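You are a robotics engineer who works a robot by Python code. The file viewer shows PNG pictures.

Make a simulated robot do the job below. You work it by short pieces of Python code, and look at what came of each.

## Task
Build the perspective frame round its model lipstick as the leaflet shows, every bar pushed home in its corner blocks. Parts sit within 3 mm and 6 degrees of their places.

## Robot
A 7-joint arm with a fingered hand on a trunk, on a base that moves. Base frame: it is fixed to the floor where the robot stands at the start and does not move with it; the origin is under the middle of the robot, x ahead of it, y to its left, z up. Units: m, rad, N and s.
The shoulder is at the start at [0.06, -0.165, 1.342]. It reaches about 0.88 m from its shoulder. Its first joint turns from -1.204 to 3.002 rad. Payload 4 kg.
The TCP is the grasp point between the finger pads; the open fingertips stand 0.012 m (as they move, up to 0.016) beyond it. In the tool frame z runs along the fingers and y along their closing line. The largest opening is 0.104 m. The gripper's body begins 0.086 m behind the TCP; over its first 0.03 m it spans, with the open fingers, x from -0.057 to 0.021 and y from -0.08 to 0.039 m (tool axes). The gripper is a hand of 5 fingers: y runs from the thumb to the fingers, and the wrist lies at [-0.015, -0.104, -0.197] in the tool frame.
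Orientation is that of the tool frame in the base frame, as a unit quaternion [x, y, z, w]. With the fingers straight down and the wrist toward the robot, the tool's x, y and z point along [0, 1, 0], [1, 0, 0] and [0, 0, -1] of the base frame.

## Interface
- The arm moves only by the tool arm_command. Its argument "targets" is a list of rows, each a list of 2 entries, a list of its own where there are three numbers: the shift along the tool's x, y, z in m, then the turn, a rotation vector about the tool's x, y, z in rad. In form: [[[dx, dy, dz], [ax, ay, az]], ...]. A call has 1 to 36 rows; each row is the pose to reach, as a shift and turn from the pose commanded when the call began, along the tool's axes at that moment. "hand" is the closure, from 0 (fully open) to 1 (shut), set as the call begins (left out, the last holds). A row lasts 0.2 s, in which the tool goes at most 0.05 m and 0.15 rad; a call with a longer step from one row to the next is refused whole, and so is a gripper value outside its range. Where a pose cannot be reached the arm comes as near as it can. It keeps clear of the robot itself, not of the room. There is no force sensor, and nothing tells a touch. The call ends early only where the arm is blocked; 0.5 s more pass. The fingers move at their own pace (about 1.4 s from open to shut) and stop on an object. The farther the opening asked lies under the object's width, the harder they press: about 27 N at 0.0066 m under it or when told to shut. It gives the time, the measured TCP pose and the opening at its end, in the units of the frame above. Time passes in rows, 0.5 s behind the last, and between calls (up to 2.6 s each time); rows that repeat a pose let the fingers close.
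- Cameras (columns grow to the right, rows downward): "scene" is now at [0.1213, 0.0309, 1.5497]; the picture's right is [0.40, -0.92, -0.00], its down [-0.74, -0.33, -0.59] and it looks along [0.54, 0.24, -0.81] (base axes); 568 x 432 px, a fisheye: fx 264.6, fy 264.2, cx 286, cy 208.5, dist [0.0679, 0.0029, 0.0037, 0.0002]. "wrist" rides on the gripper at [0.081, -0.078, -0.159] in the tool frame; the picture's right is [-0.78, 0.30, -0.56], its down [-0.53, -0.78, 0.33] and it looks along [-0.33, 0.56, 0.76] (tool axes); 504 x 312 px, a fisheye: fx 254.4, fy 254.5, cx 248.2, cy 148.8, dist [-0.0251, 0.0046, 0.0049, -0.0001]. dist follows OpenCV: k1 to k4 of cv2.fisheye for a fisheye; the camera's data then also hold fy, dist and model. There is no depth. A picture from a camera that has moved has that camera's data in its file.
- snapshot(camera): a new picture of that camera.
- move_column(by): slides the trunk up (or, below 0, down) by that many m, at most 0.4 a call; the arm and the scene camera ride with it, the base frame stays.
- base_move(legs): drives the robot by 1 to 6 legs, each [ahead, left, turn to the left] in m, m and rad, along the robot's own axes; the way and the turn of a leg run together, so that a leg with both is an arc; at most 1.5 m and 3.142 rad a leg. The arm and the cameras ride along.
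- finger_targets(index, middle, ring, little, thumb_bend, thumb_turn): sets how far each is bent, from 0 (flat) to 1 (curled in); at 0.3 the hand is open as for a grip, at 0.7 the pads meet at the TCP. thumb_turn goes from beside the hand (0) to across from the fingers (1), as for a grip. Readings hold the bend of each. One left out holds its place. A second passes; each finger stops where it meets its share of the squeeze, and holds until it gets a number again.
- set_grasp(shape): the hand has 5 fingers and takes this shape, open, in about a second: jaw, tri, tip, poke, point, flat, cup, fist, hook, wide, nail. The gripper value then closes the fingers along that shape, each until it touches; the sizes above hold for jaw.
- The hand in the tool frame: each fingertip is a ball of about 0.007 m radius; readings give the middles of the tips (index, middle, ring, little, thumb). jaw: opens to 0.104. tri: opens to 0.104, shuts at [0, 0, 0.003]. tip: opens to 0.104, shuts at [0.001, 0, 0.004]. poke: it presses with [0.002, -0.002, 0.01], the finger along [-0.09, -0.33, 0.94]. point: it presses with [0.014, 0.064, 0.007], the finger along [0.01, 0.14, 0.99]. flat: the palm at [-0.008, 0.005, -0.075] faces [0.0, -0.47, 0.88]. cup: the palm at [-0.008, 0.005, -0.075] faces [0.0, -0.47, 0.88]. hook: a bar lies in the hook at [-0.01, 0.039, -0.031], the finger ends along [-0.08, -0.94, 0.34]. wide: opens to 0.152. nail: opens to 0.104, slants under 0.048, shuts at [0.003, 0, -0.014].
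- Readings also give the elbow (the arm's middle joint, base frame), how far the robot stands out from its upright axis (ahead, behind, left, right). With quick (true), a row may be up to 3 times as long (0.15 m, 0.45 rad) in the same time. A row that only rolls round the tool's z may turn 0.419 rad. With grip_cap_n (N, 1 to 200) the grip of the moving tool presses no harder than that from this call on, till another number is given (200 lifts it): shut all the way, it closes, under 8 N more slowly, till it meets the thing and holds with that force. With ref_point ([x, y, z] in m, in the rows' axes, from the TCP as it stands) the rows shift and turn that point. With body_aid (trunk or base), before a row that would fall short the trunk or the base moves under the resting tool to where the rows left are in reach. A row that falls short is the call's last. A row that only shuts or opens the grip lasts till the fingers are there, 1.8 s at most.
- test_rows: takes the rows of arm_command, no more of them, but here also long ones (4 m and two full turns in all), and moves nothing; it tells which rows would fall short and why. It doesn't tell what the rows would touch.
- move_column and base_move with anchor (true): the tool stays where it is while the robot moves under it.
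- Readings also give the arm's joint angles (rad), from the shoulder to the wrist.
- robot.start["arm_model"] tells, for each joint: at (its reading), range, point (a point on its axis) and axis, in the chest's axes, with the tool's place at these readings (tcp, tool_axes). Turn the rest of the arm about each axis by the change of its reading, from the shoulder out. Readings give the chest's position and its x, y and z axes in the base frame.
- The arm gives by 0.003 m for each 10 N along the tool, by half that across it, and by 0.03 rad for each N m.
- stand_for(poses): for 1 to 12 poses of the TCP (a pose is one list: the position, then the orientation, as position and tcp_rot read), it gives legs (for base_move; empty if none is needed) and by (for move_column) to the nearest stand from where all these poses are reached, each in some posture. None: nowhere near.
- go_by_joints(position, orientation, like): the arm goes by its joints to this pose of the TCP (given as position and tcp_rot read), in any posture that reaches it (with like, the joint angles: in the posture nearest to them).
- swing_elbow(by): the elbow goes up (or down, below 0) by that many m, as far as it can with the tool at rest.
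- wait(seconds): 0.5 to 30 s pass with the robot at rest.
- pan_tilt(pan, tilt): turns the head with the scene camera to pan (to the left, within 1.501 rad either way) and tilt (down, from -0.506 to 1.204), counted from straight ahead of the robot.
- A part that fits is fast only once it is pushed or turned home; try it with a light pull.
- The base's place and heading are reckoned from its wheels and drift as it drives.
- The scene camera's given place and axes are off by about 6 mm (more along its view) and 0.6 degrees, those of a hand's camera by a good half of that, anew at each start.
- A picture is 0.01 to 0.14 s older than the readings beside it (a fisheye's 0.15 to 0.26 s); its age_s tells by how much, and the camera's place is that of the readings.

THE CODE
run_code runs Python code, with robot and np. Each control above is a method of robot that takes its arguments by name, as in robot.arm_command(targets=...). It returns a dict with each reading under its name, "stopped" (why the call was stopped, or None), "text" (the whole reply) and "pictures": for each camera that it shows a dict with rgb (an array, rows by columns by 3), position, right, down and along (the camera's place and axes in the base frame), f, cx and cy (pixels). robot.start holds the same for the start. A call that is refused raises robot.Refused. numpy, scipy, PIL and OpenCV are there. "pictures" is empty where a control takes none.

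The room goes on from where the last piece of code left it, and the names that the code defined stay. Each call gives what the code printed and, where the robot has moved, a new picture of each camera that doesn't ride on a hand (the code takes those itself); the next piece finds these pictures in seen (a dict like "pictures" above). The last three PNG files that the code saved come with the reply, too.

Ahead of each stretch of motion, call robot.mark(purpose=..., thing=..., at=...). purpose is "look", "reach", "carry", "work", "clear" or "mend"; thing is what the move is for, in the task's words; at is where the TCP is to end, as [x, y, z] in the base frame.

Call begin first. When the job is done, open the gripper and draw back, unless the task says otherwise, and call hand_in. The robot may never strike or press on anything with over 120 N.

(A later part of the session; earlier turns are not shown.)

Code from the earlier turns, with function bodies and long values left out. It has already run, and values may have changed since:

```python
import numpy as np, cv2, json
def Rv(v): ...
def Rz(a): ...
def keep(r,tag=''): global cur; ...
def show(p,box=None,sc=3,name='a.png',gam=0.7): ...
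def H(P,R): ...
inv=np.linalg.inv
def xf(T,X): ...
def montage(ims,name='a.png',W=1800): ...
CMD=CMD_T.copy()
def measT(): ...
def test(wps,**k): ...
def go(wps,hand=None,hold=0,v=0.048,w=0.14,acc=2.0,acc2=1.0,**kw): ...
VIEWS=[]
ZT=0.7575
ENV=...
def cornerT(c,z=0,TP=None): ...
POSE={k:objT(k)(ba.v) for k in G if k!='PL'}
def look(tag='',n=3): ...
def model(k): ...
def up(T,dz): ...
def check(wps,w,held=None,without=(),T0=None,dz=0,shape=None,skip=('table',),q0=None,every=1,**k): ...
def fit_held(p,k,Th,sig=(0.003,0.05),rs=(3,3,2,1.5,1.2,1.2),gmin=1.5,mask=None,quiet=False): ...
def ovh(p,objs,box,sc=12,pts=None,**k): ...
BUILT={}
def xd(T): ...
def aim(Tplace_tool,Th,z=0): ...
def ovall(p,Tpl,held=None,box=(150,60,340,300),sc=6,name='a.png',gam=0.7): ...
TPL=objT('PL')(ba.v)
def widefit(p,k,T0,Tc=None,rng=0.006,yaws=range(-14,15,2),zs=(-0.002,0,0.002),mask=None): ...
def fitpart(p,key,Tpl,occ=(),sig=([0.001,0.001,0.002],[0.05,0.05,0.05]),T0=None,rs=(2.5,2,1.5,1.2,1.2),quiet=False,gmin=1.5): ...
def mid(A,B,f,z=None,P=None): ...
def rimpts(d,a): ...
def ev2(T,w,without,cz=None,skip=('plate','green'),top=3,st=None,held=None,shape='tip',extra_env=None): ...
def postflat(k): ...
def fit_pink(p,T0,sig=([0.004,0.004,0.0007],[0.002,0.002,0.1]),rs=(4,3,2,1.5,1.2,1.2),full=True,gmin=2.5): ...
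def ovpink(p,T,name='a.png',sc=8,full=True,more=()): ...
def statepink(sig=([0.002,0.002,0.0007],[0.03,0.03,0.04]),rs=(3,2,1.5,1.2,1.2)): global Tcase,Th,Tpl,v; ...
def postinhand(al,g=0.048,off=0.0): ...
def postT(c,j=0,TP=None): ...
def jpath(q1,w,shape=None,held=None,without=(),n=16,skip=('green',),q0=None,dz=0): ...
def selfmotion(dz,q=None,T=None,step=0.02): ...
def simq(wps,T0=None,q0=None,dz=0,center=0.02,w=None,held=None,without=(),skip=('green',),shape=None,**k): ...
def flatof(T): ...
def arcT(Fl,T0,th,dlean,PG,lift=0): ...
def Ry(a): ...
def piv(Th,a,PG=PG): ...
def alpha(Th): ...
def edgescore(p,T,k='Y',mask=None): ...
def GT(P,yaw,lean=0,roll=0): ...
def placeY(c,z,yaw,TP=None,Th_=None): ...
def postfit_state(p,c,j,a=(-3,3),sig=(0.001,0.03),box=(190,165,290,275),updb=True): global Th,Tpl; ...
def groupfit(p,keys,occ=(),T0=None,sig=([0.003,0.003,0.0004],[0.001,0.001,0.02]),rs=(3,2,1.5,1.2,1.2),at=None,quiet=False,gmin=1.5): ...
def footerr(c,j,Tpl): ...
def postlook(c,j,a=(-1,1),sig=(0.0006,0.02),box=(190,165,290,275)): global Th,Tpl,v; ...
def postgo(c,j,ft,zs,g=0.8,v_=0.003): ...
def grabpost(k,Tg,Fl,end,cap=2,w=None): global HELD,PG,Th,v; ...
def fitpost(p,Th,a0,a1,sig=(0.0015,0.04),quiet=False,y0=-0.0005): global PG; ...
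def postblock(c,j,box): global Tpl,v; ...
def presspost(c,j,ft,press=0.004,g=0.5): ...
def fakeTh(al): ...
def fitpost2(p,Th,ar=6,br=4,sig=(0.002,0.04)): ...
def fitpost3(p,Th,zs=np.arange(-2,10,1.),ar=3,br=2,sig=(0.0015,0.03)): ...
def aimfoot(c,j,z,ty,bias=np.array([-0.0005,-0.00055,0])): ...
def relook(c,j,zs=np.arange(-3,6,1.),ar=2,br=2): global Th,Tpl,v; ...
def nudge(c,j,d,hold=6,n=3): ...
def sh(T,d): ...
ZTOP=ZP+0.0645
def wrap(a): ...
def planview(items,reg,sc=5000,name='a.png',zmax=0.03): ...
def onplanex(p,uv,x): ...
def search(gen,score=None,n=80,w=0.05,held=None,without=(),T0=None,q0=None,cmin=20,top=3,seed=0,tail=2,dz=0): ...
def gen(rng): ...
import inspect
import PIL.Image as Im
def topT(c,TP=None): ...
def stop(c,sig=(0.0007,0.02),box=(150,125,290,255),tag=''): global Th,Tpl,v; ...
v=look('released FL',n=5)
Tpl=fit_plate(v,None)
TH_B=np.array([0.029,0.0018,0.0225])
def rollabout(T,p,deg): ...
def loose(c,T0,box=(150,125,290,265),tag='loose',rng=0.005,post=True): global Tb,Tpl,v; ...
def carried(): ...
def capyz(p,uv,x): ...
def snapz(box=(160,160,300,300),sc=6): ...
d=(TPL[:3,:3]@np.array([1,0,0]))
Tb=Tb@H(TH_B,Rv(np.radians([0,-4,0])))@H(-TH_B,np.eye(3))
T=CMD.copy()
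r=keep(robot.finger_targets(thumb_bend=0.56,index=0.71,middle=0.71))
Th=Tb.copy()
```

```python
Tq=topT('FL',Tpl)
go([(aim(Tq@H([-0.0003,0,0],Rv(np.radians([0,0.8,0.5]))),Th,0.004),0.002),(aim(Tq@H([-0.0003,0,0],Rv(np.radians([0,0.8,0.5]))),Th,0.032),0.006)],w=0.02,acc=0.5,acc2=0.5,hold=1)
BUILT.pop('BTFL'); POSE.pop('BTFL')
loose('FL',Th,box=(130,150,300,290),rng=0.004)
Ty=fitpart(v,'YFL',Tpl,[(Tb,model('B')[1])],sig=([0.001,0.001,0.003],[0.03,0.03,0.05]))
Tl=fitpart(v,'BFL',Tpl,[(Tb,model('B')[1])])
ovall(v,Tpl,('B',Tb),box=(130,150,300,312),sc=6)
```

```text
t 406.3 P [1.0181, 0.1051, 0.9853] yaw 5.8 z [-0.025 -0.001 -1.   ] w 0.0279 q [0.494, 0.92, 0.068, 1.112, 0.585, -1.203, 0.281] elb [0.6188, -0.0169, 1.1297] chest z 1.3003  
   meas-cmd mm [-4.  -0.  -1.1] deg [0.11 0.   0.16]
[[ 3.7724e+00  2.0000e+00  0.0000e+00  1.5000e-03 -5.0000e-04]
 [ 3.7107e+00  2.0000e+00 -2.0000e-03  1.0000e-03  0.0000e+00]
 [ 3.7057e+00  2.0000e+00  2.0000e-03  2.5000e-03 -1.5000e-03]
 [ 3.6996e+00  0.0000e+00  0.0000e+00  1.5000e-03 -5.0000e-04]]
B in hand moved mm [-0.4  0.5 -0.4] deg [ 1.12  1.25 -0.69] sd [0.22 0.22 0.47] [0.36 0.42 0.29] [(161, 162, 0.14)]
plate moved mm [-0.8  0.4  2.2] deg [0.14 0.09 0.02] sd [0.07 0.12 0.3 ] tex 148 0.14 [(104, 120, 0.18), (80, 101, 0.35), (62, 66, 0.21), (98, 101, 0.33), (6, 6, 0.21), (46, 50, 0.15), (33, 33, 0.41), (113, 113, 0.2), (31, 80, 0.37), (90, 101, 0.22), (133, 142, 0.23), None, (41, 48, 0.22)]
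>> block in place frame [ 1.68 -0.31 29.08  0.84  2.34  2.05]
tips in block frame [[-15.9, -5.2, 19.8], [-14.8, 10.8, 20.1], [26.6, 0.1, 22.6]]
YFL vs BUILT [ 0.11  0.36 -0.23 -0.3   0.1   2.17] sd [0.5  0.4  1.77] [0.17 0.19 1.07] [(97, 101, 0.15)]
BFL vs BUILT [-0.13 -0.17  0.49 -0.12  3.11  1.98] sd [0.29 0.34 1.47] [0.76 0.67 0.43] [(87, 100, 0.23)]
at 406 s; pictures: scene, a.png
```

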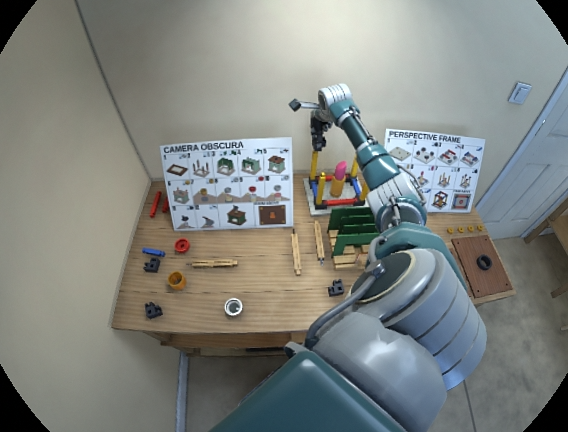

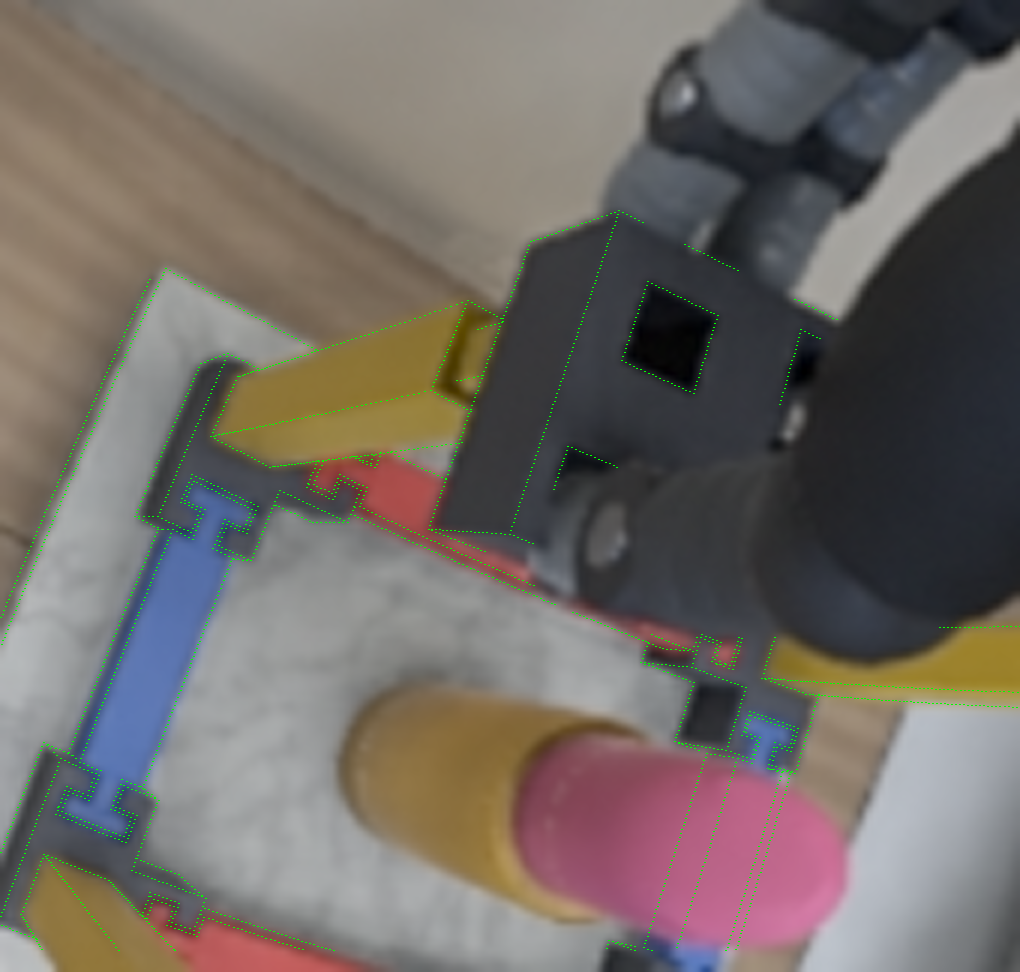

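```python
Th=Tb.copy(); A=CMD.copy()
TSP=H([0.68,0.27,ZT],Rz(20+180)); Tt=TSP@inv(Th)
wp=[mid(A,Tt,0.1,P=[0.96,0.105,0.997]),mid(A,Tt,0.5,P=[0.78,0.11,0.99]),mid(A,Tt,0.9,P=[Tt[0,3],Tt[1,3]-0.03,0.89]),(up(Tt,0.025),0.04),(up(Tt,0.003),0.012)]
ok=test(wp); check(wp,0.03,held=('B',Th),shape='tri')
robot.mark(purpose='mend',thing='set the stuck corner block on the table to free the thumb',at=Tt[:3,3].tolist())
if ok:
    go(wp,hold=1); print(cur['bend'],cur['fingertips'])
    v=look('table',n=5); Tb=fit_held(v,'B',carried(),gmin=1.0,sig=(0.002,0.05)); print(xd(inv(TSP)@v['T']@Tb),(xf(inv(Tb),np.array(cur['fingertips']))*1000).round(1)[[0,1,4]].tolist())
    show(v,name='b.png',sc=2)
```

```text
17 rows: ok
0:18 back/finger | 1:29 YFLb/held | 2:38 YNLb/held | 3:29 YNLb/held | 4:34 YNLb/held | 5:52 YNLb/tip | 6:73 YNLb/finger | 7:72 green/held | 8:85 green/held | 9:103 green/curled | 10:95 wp2/held | 11:76 wp2/held | 12:63 wp2/held | 13:60 wp2/curled | 14:54 wp2/curled | 15:51 wp2/curled | 16:50 wp2/curled | joint margin 0.33 [-0.15  0.58 -0.23  1.85  0.06 -1.17  0.95]
t 410.9 P [0.6904, 0.2735, 0.7829] yaw 16.4 z [-0.068 -0.007 -0.998] w 0.0278 q [-0.166, 0.45, -0.115, 1.847, 0.024, -1.173, 0.792] elb [0.4283, -0.0336, 0.9944] chest z 1.3007  
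   meas-cmd mm [-2.9  0.6 -0.7] deg [0.06 0.05 0.16]
[0.71, 0.72, 0.95, 0.96, 0.53, 1.0] [[0.0072, 0.0021, 0.003], [-0.0096, 0.0039, 0.0012], [-0.0239, -0.0148, -0.0542], [-0.0355, -0.0082, -0.0626], [-0.0009, -0.04, 0.0029]]
B in hand moved mm [ 2.4 -0.5  4. ] deg [ 0.44 -0.56  3.54] sd [0.29 0.76 1.02] [1.01 0.71 0.49] [(136, 184, 0.46)]
[ 1.82 -3.46  5.95  0.44 -0.61  3.72] [[-15.8, -1.9, 15.9], [-15.5, 15.0, 17.2], [26.9, 0.8, 18.2]]
at 411 s; pictures: scene, b.png
```

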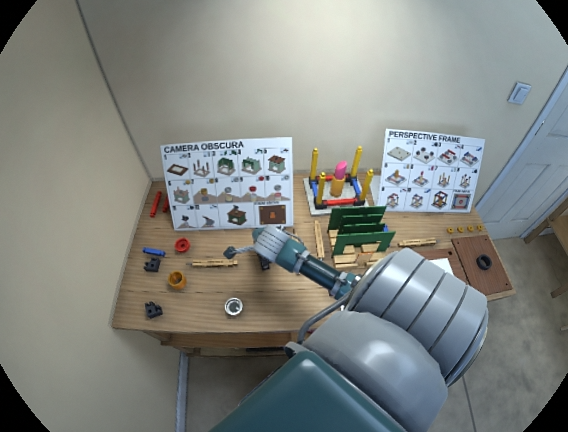

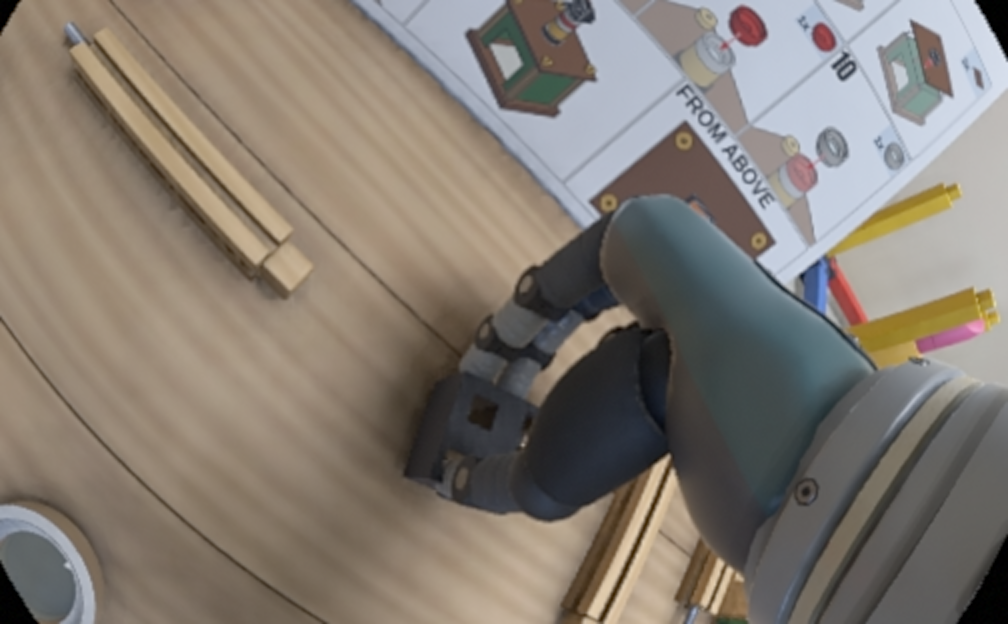

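```python
go([up(CMD,-0.003)],v=0.003,acc=0.5,acc2=0.5)
r=keep(robot.finger_targets(index=0.48,middle=0.48)); print(r['bend'],r['fingertips'],r['position'])
for i in range(2):
    r=keep(robot.finger_targets(thumb_bend=0.64+0.005*i)); print(r['bend'],r['fingertips'][4],r['position'])
    if r['fingertips'][4][1]>-0.021: break
def ontable(box=(160,130,300,270),rng=0.005,T0=None,tag='table'):
    global v,Tb
    v=look(tag,n=5)
    if T0 is None:
        tw=xf(v['T'],np.array(cur['fingertips'][4])[None])[0]; T0=TSP.copy(); T0[:2,3]=(tw-TSP[:3,:3]@TH_B)[:2]; T0=inv(v['T'])@T0
    T=widefit(v,'B',T0,rng=rng,yaws=range(-10,11,2),zs=(0,))
    Tb=fit_held(v,'B',T,gmin=1.0,sig=([0.002,0.002,0.0008],0.05)); print('>> on table',xd(inv(TSP)@v['T']@Tb))
    print('tips in block frame',(xf(inv(Tb),np.array(cur['fingertips']))*1000).round(1)[[0,1,4]].tolist())
    montage([ovh(v,[(Tb,*model('B'))],box,6),show(v,box,6,None,0.7)],'a.png')
ontable()
```

```text
t 411.5 P [0.6926, 0.2729, 0.7813] yaw 16.4 z [-0.068 -0.007 -0.998] w 0.0277 q [-0.166, 0.45, -0.115, 1.84, 0.023, -1.166, 0.792] elb [0.4261, -0.0354, 0.9916] chest z 1.3008  
   meas-cmd mm [-0.7  0.   0.7] deg [0.06 0.05 0.16]
[0.5, 0.5, 0.95, 0.96, 0.48, 1.0] [[0.009, 0.0313, 0.0046], [-0.0038, 0.0323, 0.0045], [-0.0239, -0.0148, -0.0542], [-0.0355, -0.0082, -0.0626], [-0.0009, -0.04, 0.0029]] [0.6926, 0.2726, 0.7809]
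[0.49, 0.5, 0.95, 0.96, 0.59, 1.0] [0.001, -0.0227, 0.0028] [0.6911, 0.2742, 0.7825]
[0.49, 0.5, 0.95, 0.96, 0.65, 1.0] [0.0023, -0.0133, 0.0034] [0.6916, 0.2742, 0.7824]
[[ 2.1570e+00  2.0000e+00  0.0000e+00  5.0000e-04  1.0000e-03]
 [ 2.1003e+00  4.0000e+00  0.0000e+00  1.0000e-03  5.0000e-04]
 [ 2.0576e+00  0.0000e+00  0.0000e+00 -0.0000e+00  1.5000e-03]
 [ 2.0162e+00  8.0000e+00  0.0000e+00  1.0000e-03  2.0000e-03]]
B in hand moved mm [-1.2 -0.3  1.2] deg [0.2  6.28 2.4 ] sd [0.31 0.46 0.58] [0.7  0.64 0.39] [(220, 232, 0.36)]
>> on table [-28.57  -4.25   1.18   0.09   6.29   4.4 ]
tips in block frame [[-18.8, -1.8, 12.7], [-17.1, 11.5, 15.4], [27.3, -1.0, 22.7]]
at 415 s; pictures: scene, a.png
```

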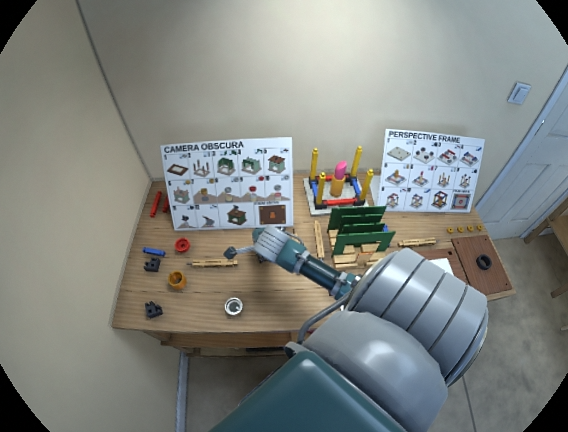

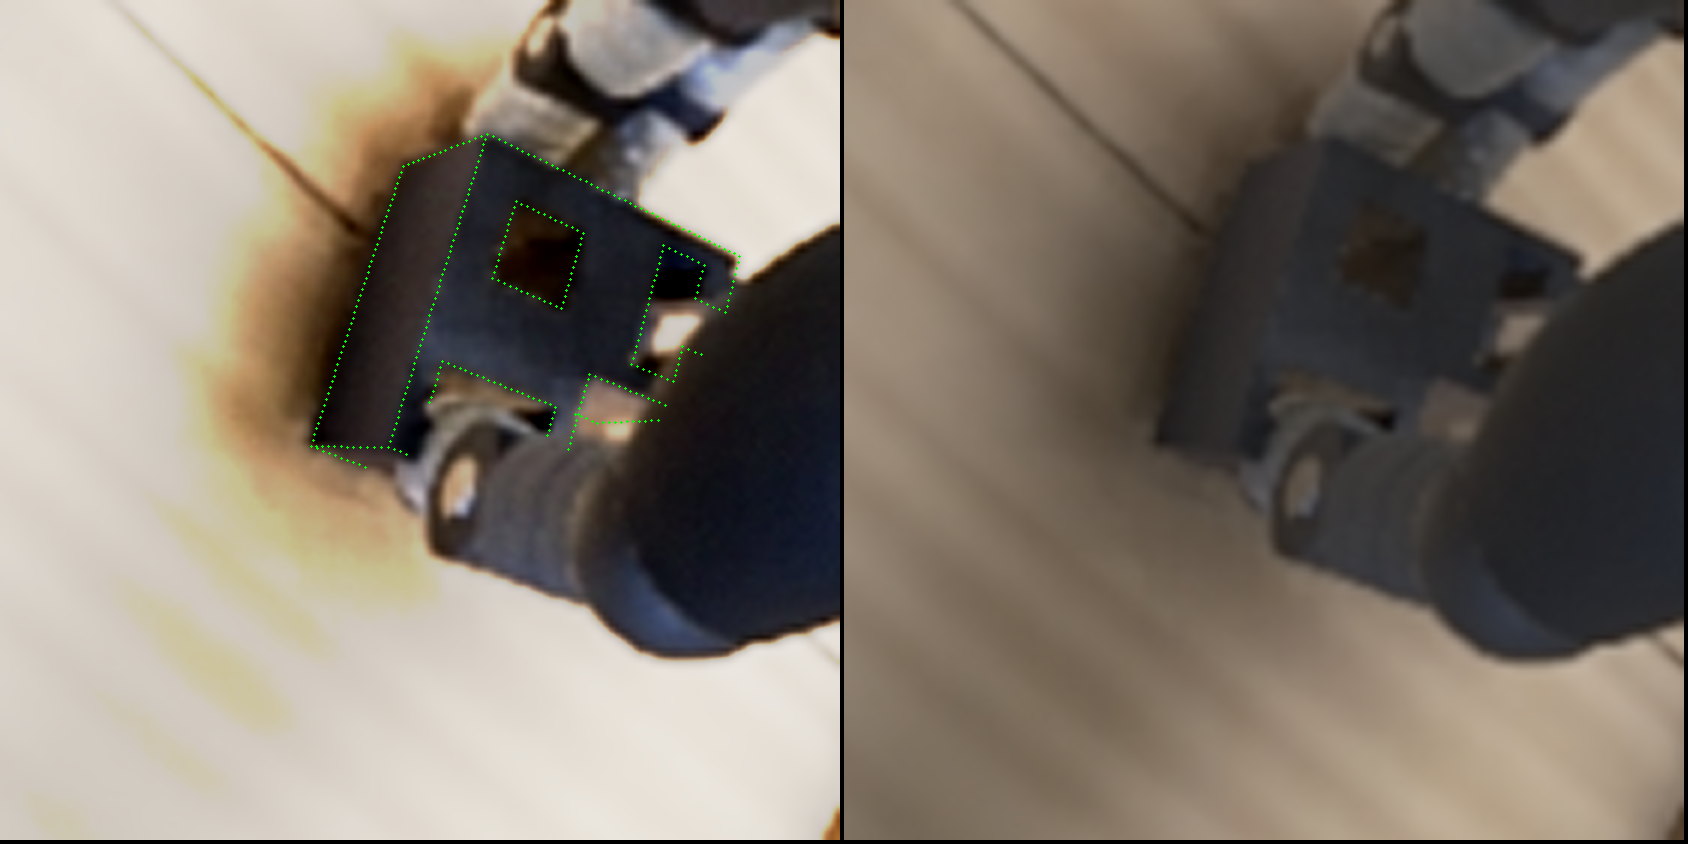

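```python
r=keep(robot.finger_targets(index=0.42,middle=0.42)); print(r['bend'],r['fingertips'],r['position'])
pt=np.array(cur['fingertips'][4]); T=rollabout(CMD,pt,-38); T[:3,3]+=-TSP[:3,0]*0.008+np.array([0,0,0.001])
if test([T]):
    go([T],w=0.12,acc=1,acc2=1,hold=1); print(cur['bend'],cur['fingertips'])
    ontable(); show(v,name='b.png',sc=2)
```

```text
[0.42, 0.41, 0.95, 0.96, 0.66, 1.0] [[0.0083, 0.0433, 0.0038], [-0.0032, 0.0444, 0.0046], [-0.0239, -0.0148, -0.0542], [-0.0355, -0.0082, -0.0626], [0.0023, -0.0133, 0.0034]] [0.6916, 0.2742, 0.7824]
8 rows: ok
t 417.8 P [0.6958, 0.2746, 0.7889] yaw 15.8 z [ 0.535  0.167 -0.828] w 0.042 q [-0.4, 0.197, -0.072, 1.763, -1.155, -0.592, 1.492] elb [0.3127, -0.0346, 0.9873] chest z 1.3  
   meas-cmd mm [-0.8  0.3 -0.5] deg [0.03 0.14 0.12]
[0.43, 0.42, 0.95, 0.96, 0.65, 1.0] [[0.0082, 0.0416, 0.0048], [-0.0032, 0.0444, 0.0046], [-0.0239, -0.0148, -0.0542], [-0.0355, -0.0082, -0.0626], [0.0014, -0.0151, 0.0031]]
[[ 1.9248e+00 -1.0000e+01  0.0000e+00  1.5000e-03 -2.0000e-03]
 [ 1.8638e+00 -8.0000e+00  0.0000e+00  2.5000e-03 -1.5000e-03]
 [ 1.8313e+00  6.0000e+00  0.0000e+00  5.0000e-03  3.5000e-03]
 [ 1.8289e+00 -6.0000e+00  0.0000e+00  3.0000e-03 -5.0000e-04]]
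B in hand moved mm [0.5 1.3 0.4] deg [ 2.73  0.91 -4.16] sd [1.07 0.46 0.54] [0.64 1.07 0.49] [(126, 215, 0.51)]
>> on table [-31.36  -4.5    0.36   2.8    0.67 -14.16]
tips in block frame [[-21.5, -3.5, 49.5], [-25.8, 7.4, 50.5], [25.0, 10.0, 19.3]]
at 418 s; pictures: scene, a.png, b.png
```

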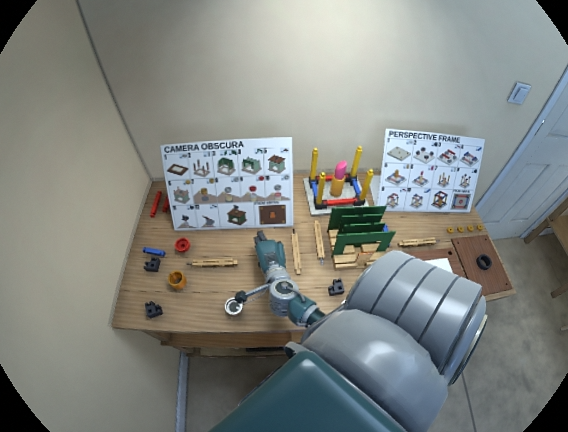

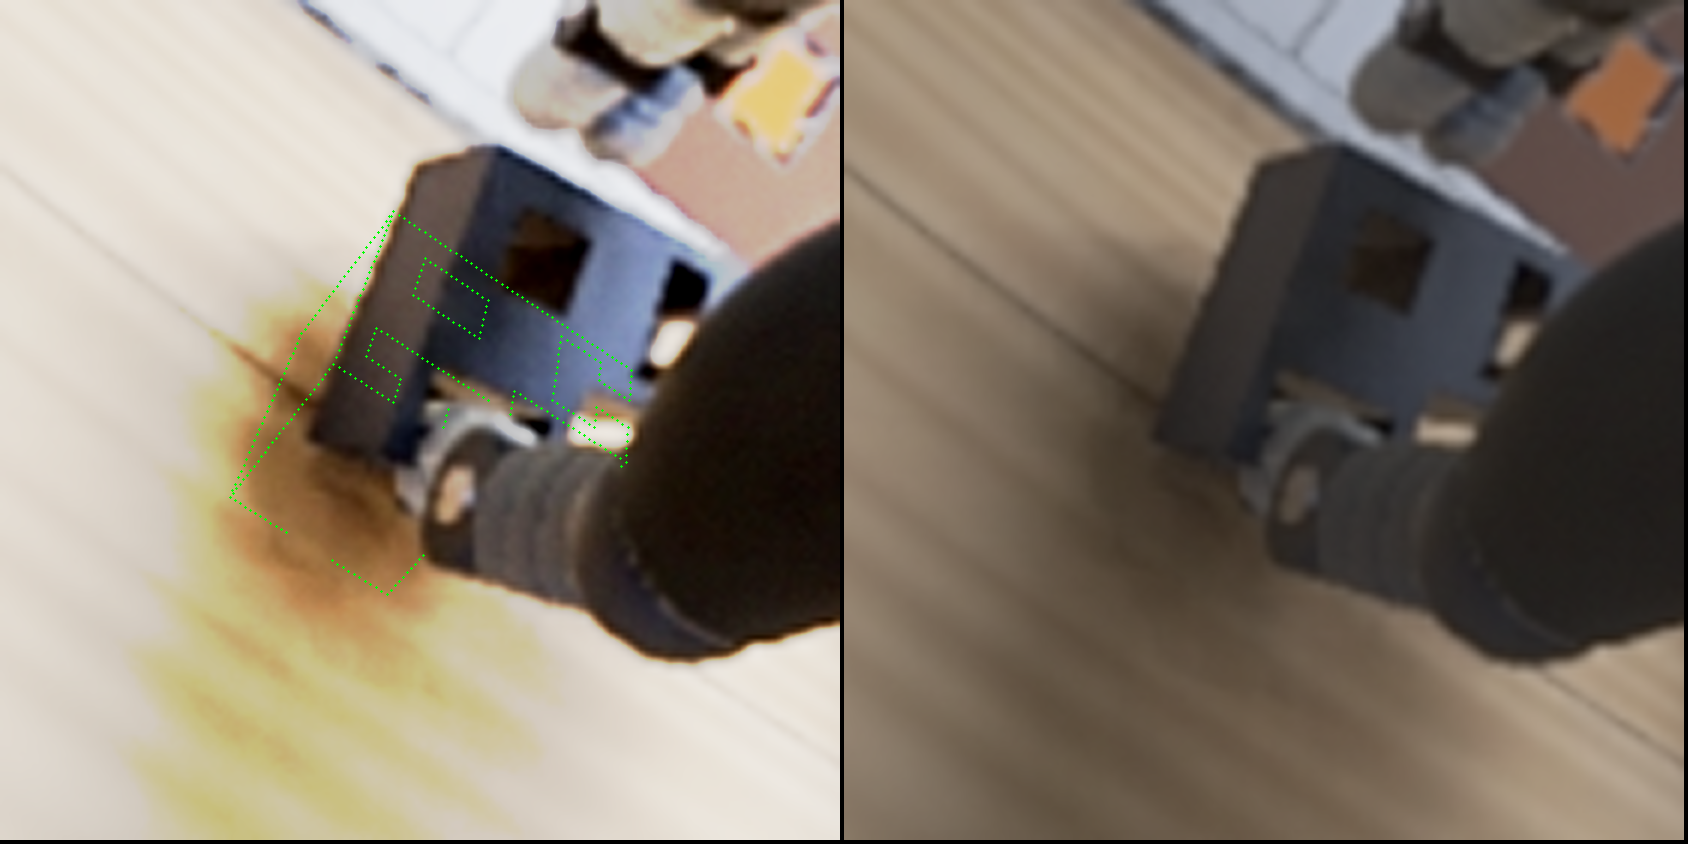

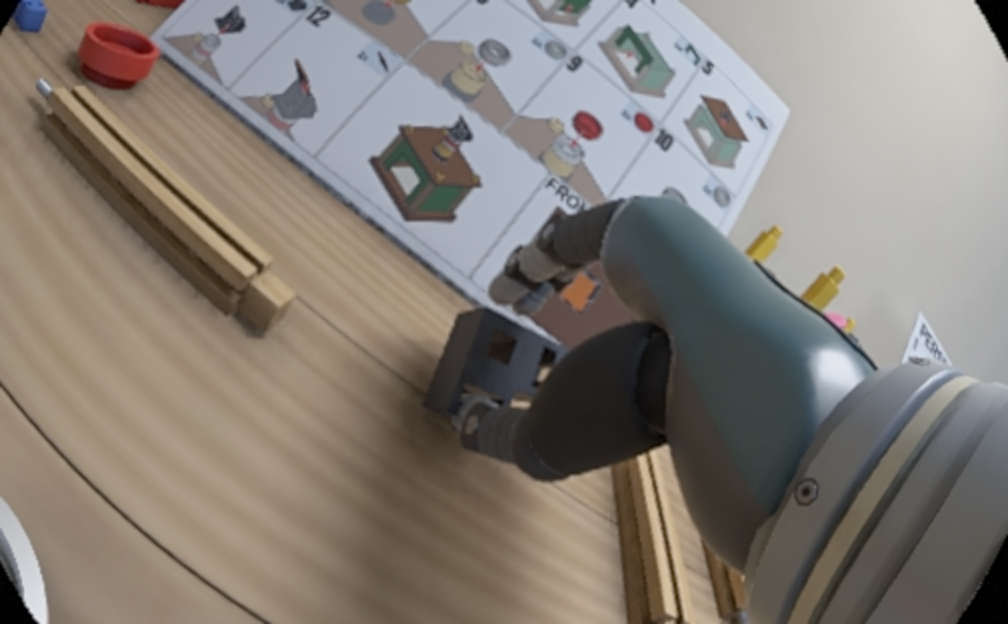

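```python
Tprev=VIEWS[-2]; 
T0=inv(Tprev['T'])@TSP@H([-0.02857,-0.00425,0.00118],Rv(np.radians([0.09,6.29,4.4])))
T0[:3,3]+=np.array(cur['fingertips'][4])-np.array([0.0023,-0.0133,0.0034])
ontable(T0=T0); print(xd(v['T']@Tb), 'thumb tip height',(xf(v['T'],np.array(cur['fingertips'][4])[None])[0,2]-ZT)*1e3)
```

```text
[[ 3.6505e+00 -4.0000e+00  0.0000e+00 -1.0000e-03 -0.0000e+00]
 [ 3.6338e+00 -2.0000e+00  0.0000e+00 -1.5000e-03 -5.0000e-04]
 [ 3.5703e+00  0.0000e+00  0.0000e+00 -1.0000e-03 -5.0000e-04]
 [ 3.4770e+00 -6.0000e+00  0.0000e+00 -1.5000e-03 -0.0000e+00]]
B in hand moved mm [-1.  -0.9  1.3] deg [-1.17  3.25  2.43] sd [0.2  0.23 0.43] [0.41 0.39 0.24] [(219, 230, 0.21)]
>> on table [-40.58  -3.41  24.53   2.31  47.25   2.84]
tips in block frame [[-27.1, 0.0, 8.3], [-28.6, 11.7, 8.1], [28.1, 0.3, 23.1]]
[ 716.96  287.08  782.3    64.33    8.13 -145.11] thumb tip height 19.61869449929299
at 418 s; pictures: a.png
```

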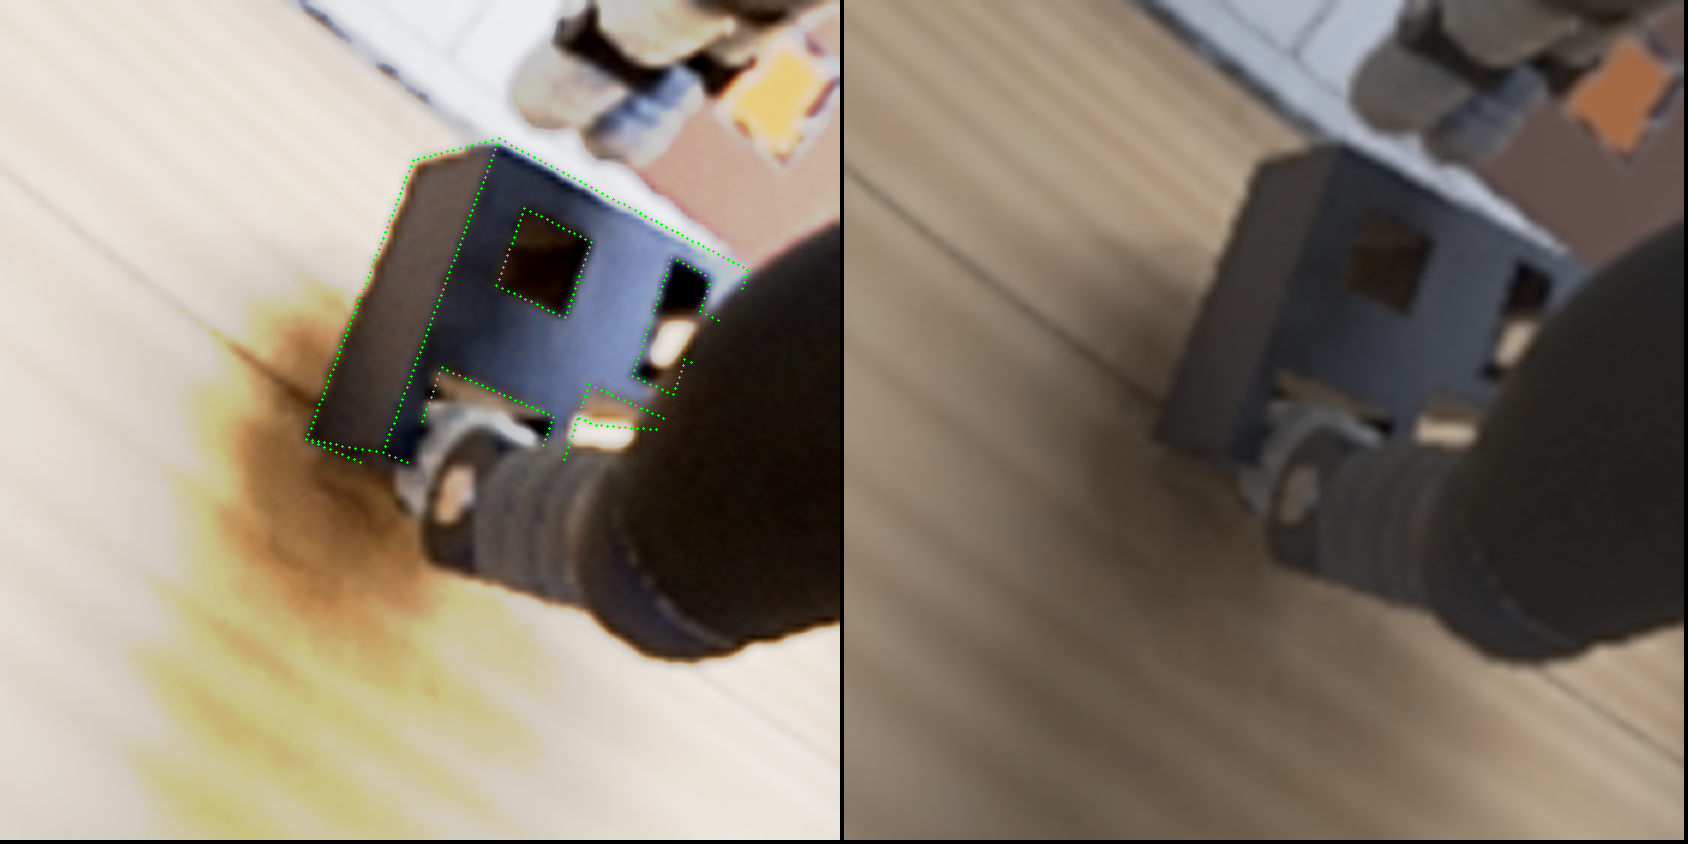

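```python
pt=np.array(cur['fingertips'][4]); fw=-TSP[:3,0]
T1=rollabout(CMD,pt,44); T1[:3,3]+=-fw*0.028+np.array([0,0,0.0042])
T2=up(T1,-0.0055); T2[:3,3]+=fw*0.002
T3=rollabout(T2,pt,-20); T3[:3,3]+=fw*0.007
check([T1,T2,T3],0.07,shape='tri',skip=())
go([T1],w=0.14,acc=1,acc2=0.5)
go([(T2,0.004),(T3,0.004)],w=0.08,acc=0.5,acc2=0.5,hold=1); print(cur['bend'],cur['fingertips'])
ontable()
```

```text
0:-2 table/tip | 1:0 table/tip | 2:3 table/tip | 3:7 table/tip | 4:11 table/tip | 5:15 table/tip | 6:11 table/tip | 7:8 table/tip | 8:11 table/tip | 9:9 table/tip | 10:7 table/tip | 11:7 table/tip | joint margin 0.61 [-0.31  0.45 -0.18  1.9  -0.32 -0.97  1.05]
t 419.6 P [0.6718, 0.2662, 0.7831] yaw 16.3 z [-0.17  -0.044 -0.984] w 0.0421 q [-0.152, 0.504, -0.148, 1.864, 0.136, -1.272, 0.813] elb [0.4422, -0.0415, 1.0009] chest z 1.3  
   meas-cmd mm [-3.   0.1  0.1] deg [-0.42  0.21  0.04]
t 421.5 P [0.6801, 0.2702, 0.7839] yaw 16.3 z [ 0.167  0.059 -0.984] w 0.0406 q [-0.312, 0.407, -0.145, 1.904, -0.321, -0.958, 0.988] elb [0.3804, -0.053, 0.994] chest z 1.3007  
   meas-cmd mm [-2.1  1.3  1.1] deg [-0.06  0.02  0.21]
[0.43, 0.42, 0.95, 0.96, 0.66, 1.0] [[0.0082, 0.0416, 0.0048], [-0.0032, 0.0444, 0.0046], [-0.0239, -0.0148, -0.0542], [-0.0355, -0.0082, -0.0626], [0.002, -0.0133, 0.0029]]
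[[ 2.3571e+00  4.0000e+00  0.0000e+00 -5.0000e-03  5.0000e-03]
 [ 2.3270e+00  6.0000e+00  0.0000e+00 -5.0000e-03  5.0000e-03]
 [ 2.2951e+00  2.0000e+00  0.0000e+00 -5.0000e-03  4.5000e-03]
 [ 2.2929e+00  1.0000e+01  0.0000e+00 -5.0000e-03  5.0000e-03]]
B in hand moved mm [-1.2  0.5  0.2] deg [-0.9   0.71 -0.62] sd [0.55 0.45 0.56] [0.57 0.69 0.56] [(137, 226, 0.39)]
>> on table [-22.32   1.26   0.22  -0.92   0.68   3.38]
tips in block frame [[-20.1, -5.6, 27.3], [-21.4, 6.1, 28.0], [34.7, -6.0, 20.1]]
at 422 s; pictures: scene, a.png
```

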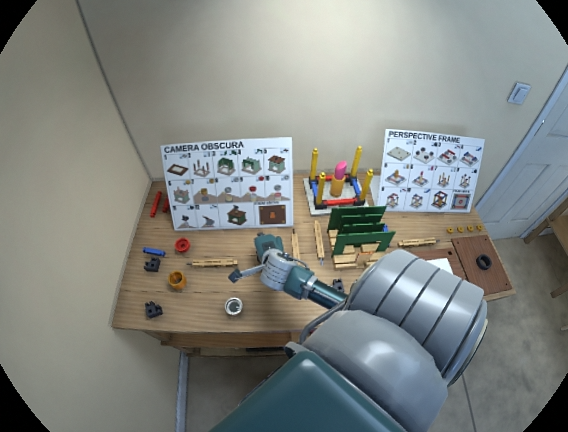

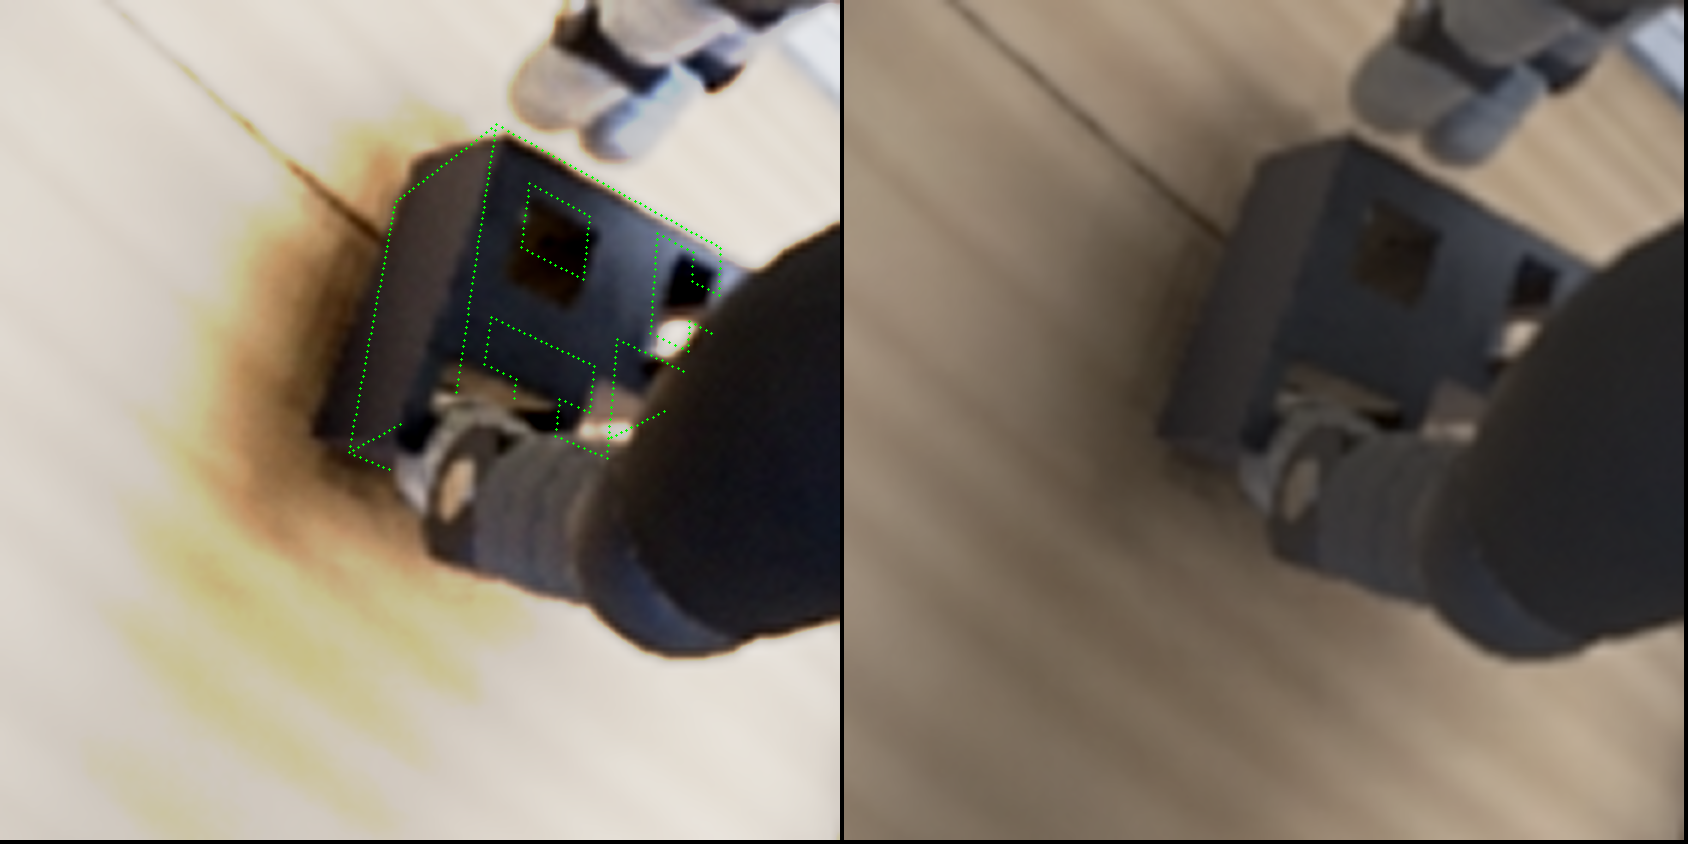

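```python
pt=np.array(cur['fingertips'][4])
T=up(rollabout(CMD,pt,6),0.004); T[:3,3]+=fw*0.010
go([T],v=0.006,w=0.08,acc=0.5,acc2=0.5)
r=keep(robot.finger_targets(thumb_bend=0.0)); print(r['bend'],r['fingertips'],r['position'])
print('thumb tip height',(xf(measT(),np.array(cur['fingertips'][4])[None])[0,2]-ZT)*1e3)
ontable(box=(150,180,290,310),rng=0.007); show(v,name='b.png',sc=2)
```

```text
t 422.6 P [0.689, 0.2725, 0.784] yaw 16.3 z [ 0.062  0.033 -0.998] w 0.0415 q [-0.241, 0.452, -0.143, 1.883, -0.143, -1.054, 0.913] elb [0.4082, -0.0474, 0.9985] chest z 1.3001  
   meas-cmd mm [-3.   0.1 -1.4] deg [0.11 0.28 0.21]
[0.43, 0.42, 0.95, 0.96, 0.18, 0.99] [[0.0082, 0.0416, 0.0048], [-0.0032, 0.0444, 0.0046], [-0.0239, -0.0148, -0.0542], [-0.0355, -0.0082, -0.0626], [-0.0034, -0.0714, -0.0042]] [0.6891, 0.2725, 0.7845]
thumb tip height 25.816548635184123
[[ 2.2927e+00 -2.0000e+00  0.0000e+00 -0.0000e+00  5.5000e-03]
 [ 2.2531e+00  0.0000e+00  0.0000e+00 -0.0000e+00  5.5000e-03]
 [ 2.2226e+00 -4.0000e+00  0.0000e+00 -0.0000e+00  6.0000e-03]
 [ 2.2073e+00  2.0000e+00  0.0000e+00  5.0000e-04  5.0000e-03]]
B in hand moved mm [0.7 0.3 0.4] deg [ 1.76 -2.69 -0.31] sd [0.4  0.44 0.52] [0.97 1.08 0.57] [(124, 165, 0.4)]
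>> on table [34.21  3.68  0.41  1.71 -2.72 -2.31]
tips in block frame [[-84.0, -10.8, 28.5], [-86.5, 0.7, 28.5], [29.5, -2.1, 23.8]]
at 424 s; pictures: scene, a.png, b.png
```

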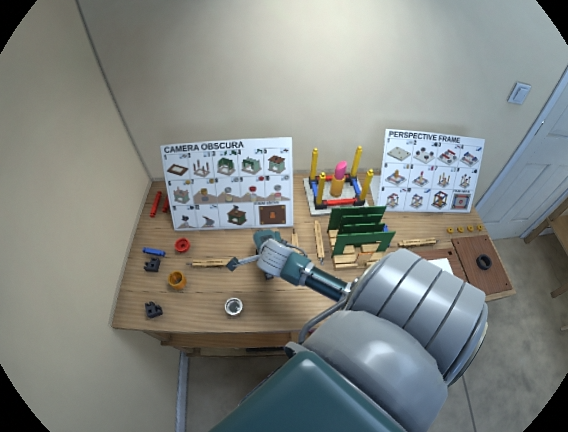

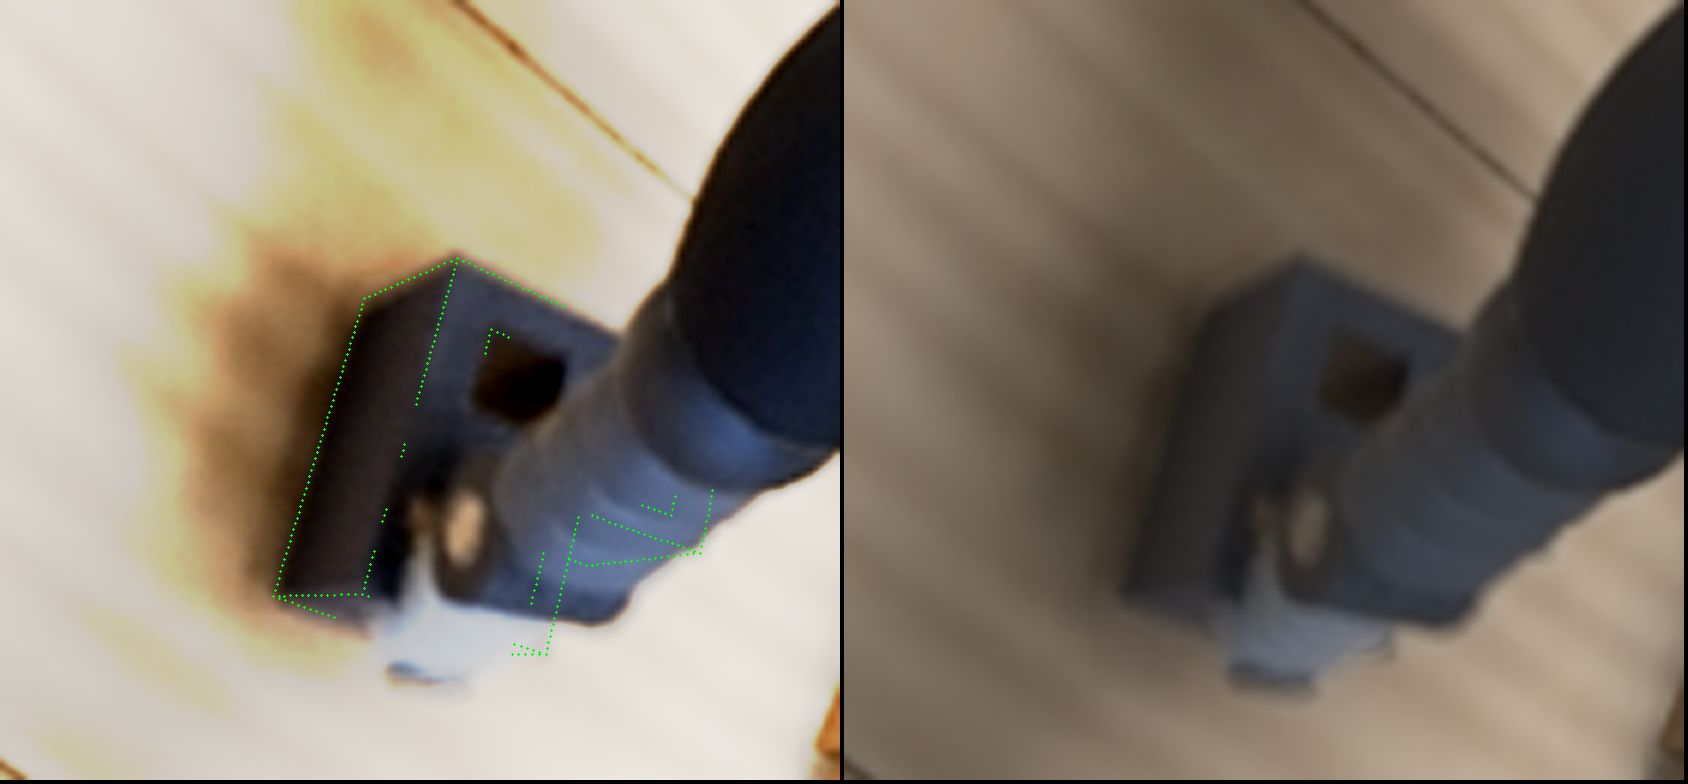

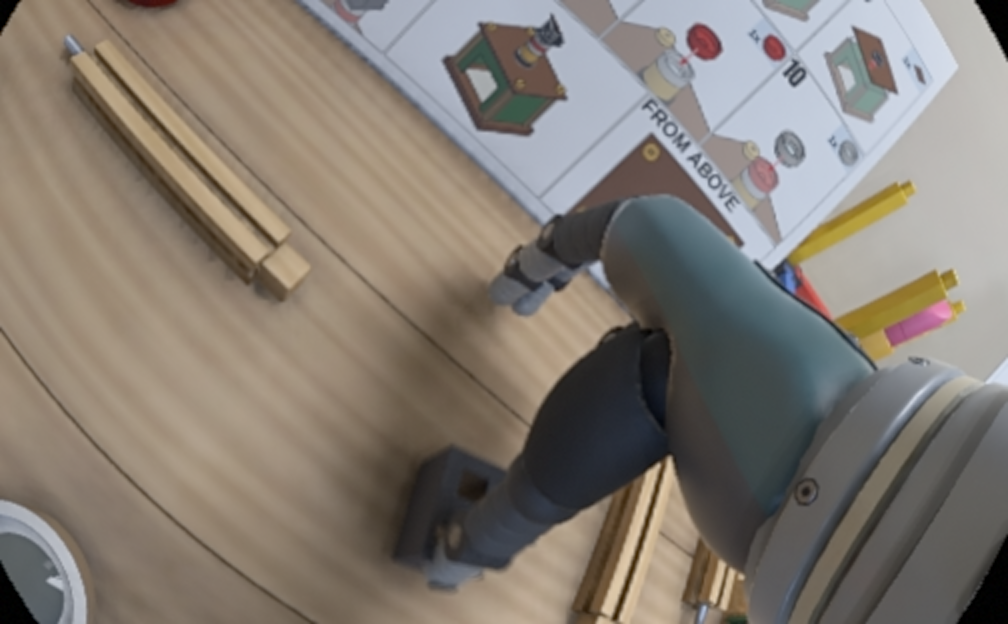

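```python
ontable(box=(150,180,290,310),rng=0.007,T0=Tb); print(xf(Tb,np.array([[0.028,0,0.023]])))
s=robot.snapshot(camera='scene')['pictures']['scene']
Im.fromarray(cv2.resize(s['rgb'][220:300,225:315],None,fx=9,fy=9,interpolation=cv2.INTER_CUBIC)).save('b.png')
```

```text
[[ 2.5334e+00  0.0000e+00  0.0000e+00  1.0000e-03 -5.0000e-04]
 [ 2.5013e+00 -2.0000e+00  0.0000e+00  1.0000e-03 -0.0000e+00]
 [ 2.4141e+00  2.0000e+00  0.0000e+00  1.5000e-03 -1.0000e-03]
 [ 2.3787e+00 -4.0000e+00  0.0000e+00  1.5000e-03 -5.0000e-04]]
B in hand moved mm [ 1.2 -0.6  1.1] deg [ 0.16 -2.9  -1.54] sd [0.18 0.23 0.36] [0.6  0.45 0.27] [(138, 181, 0.17)]
>> on table [36.22  2.51  1.54  1.85 -5.61 -3.88]
tips in block frame [[-84.3, -11.9, 31.8], [-87.1, -0.5, 31.9], [28.5, -0.2, 21.3]]
[[-0.00349465 -0.07061953 -0.00577102]]
at 424 s; pictures: a.png, b.png
```

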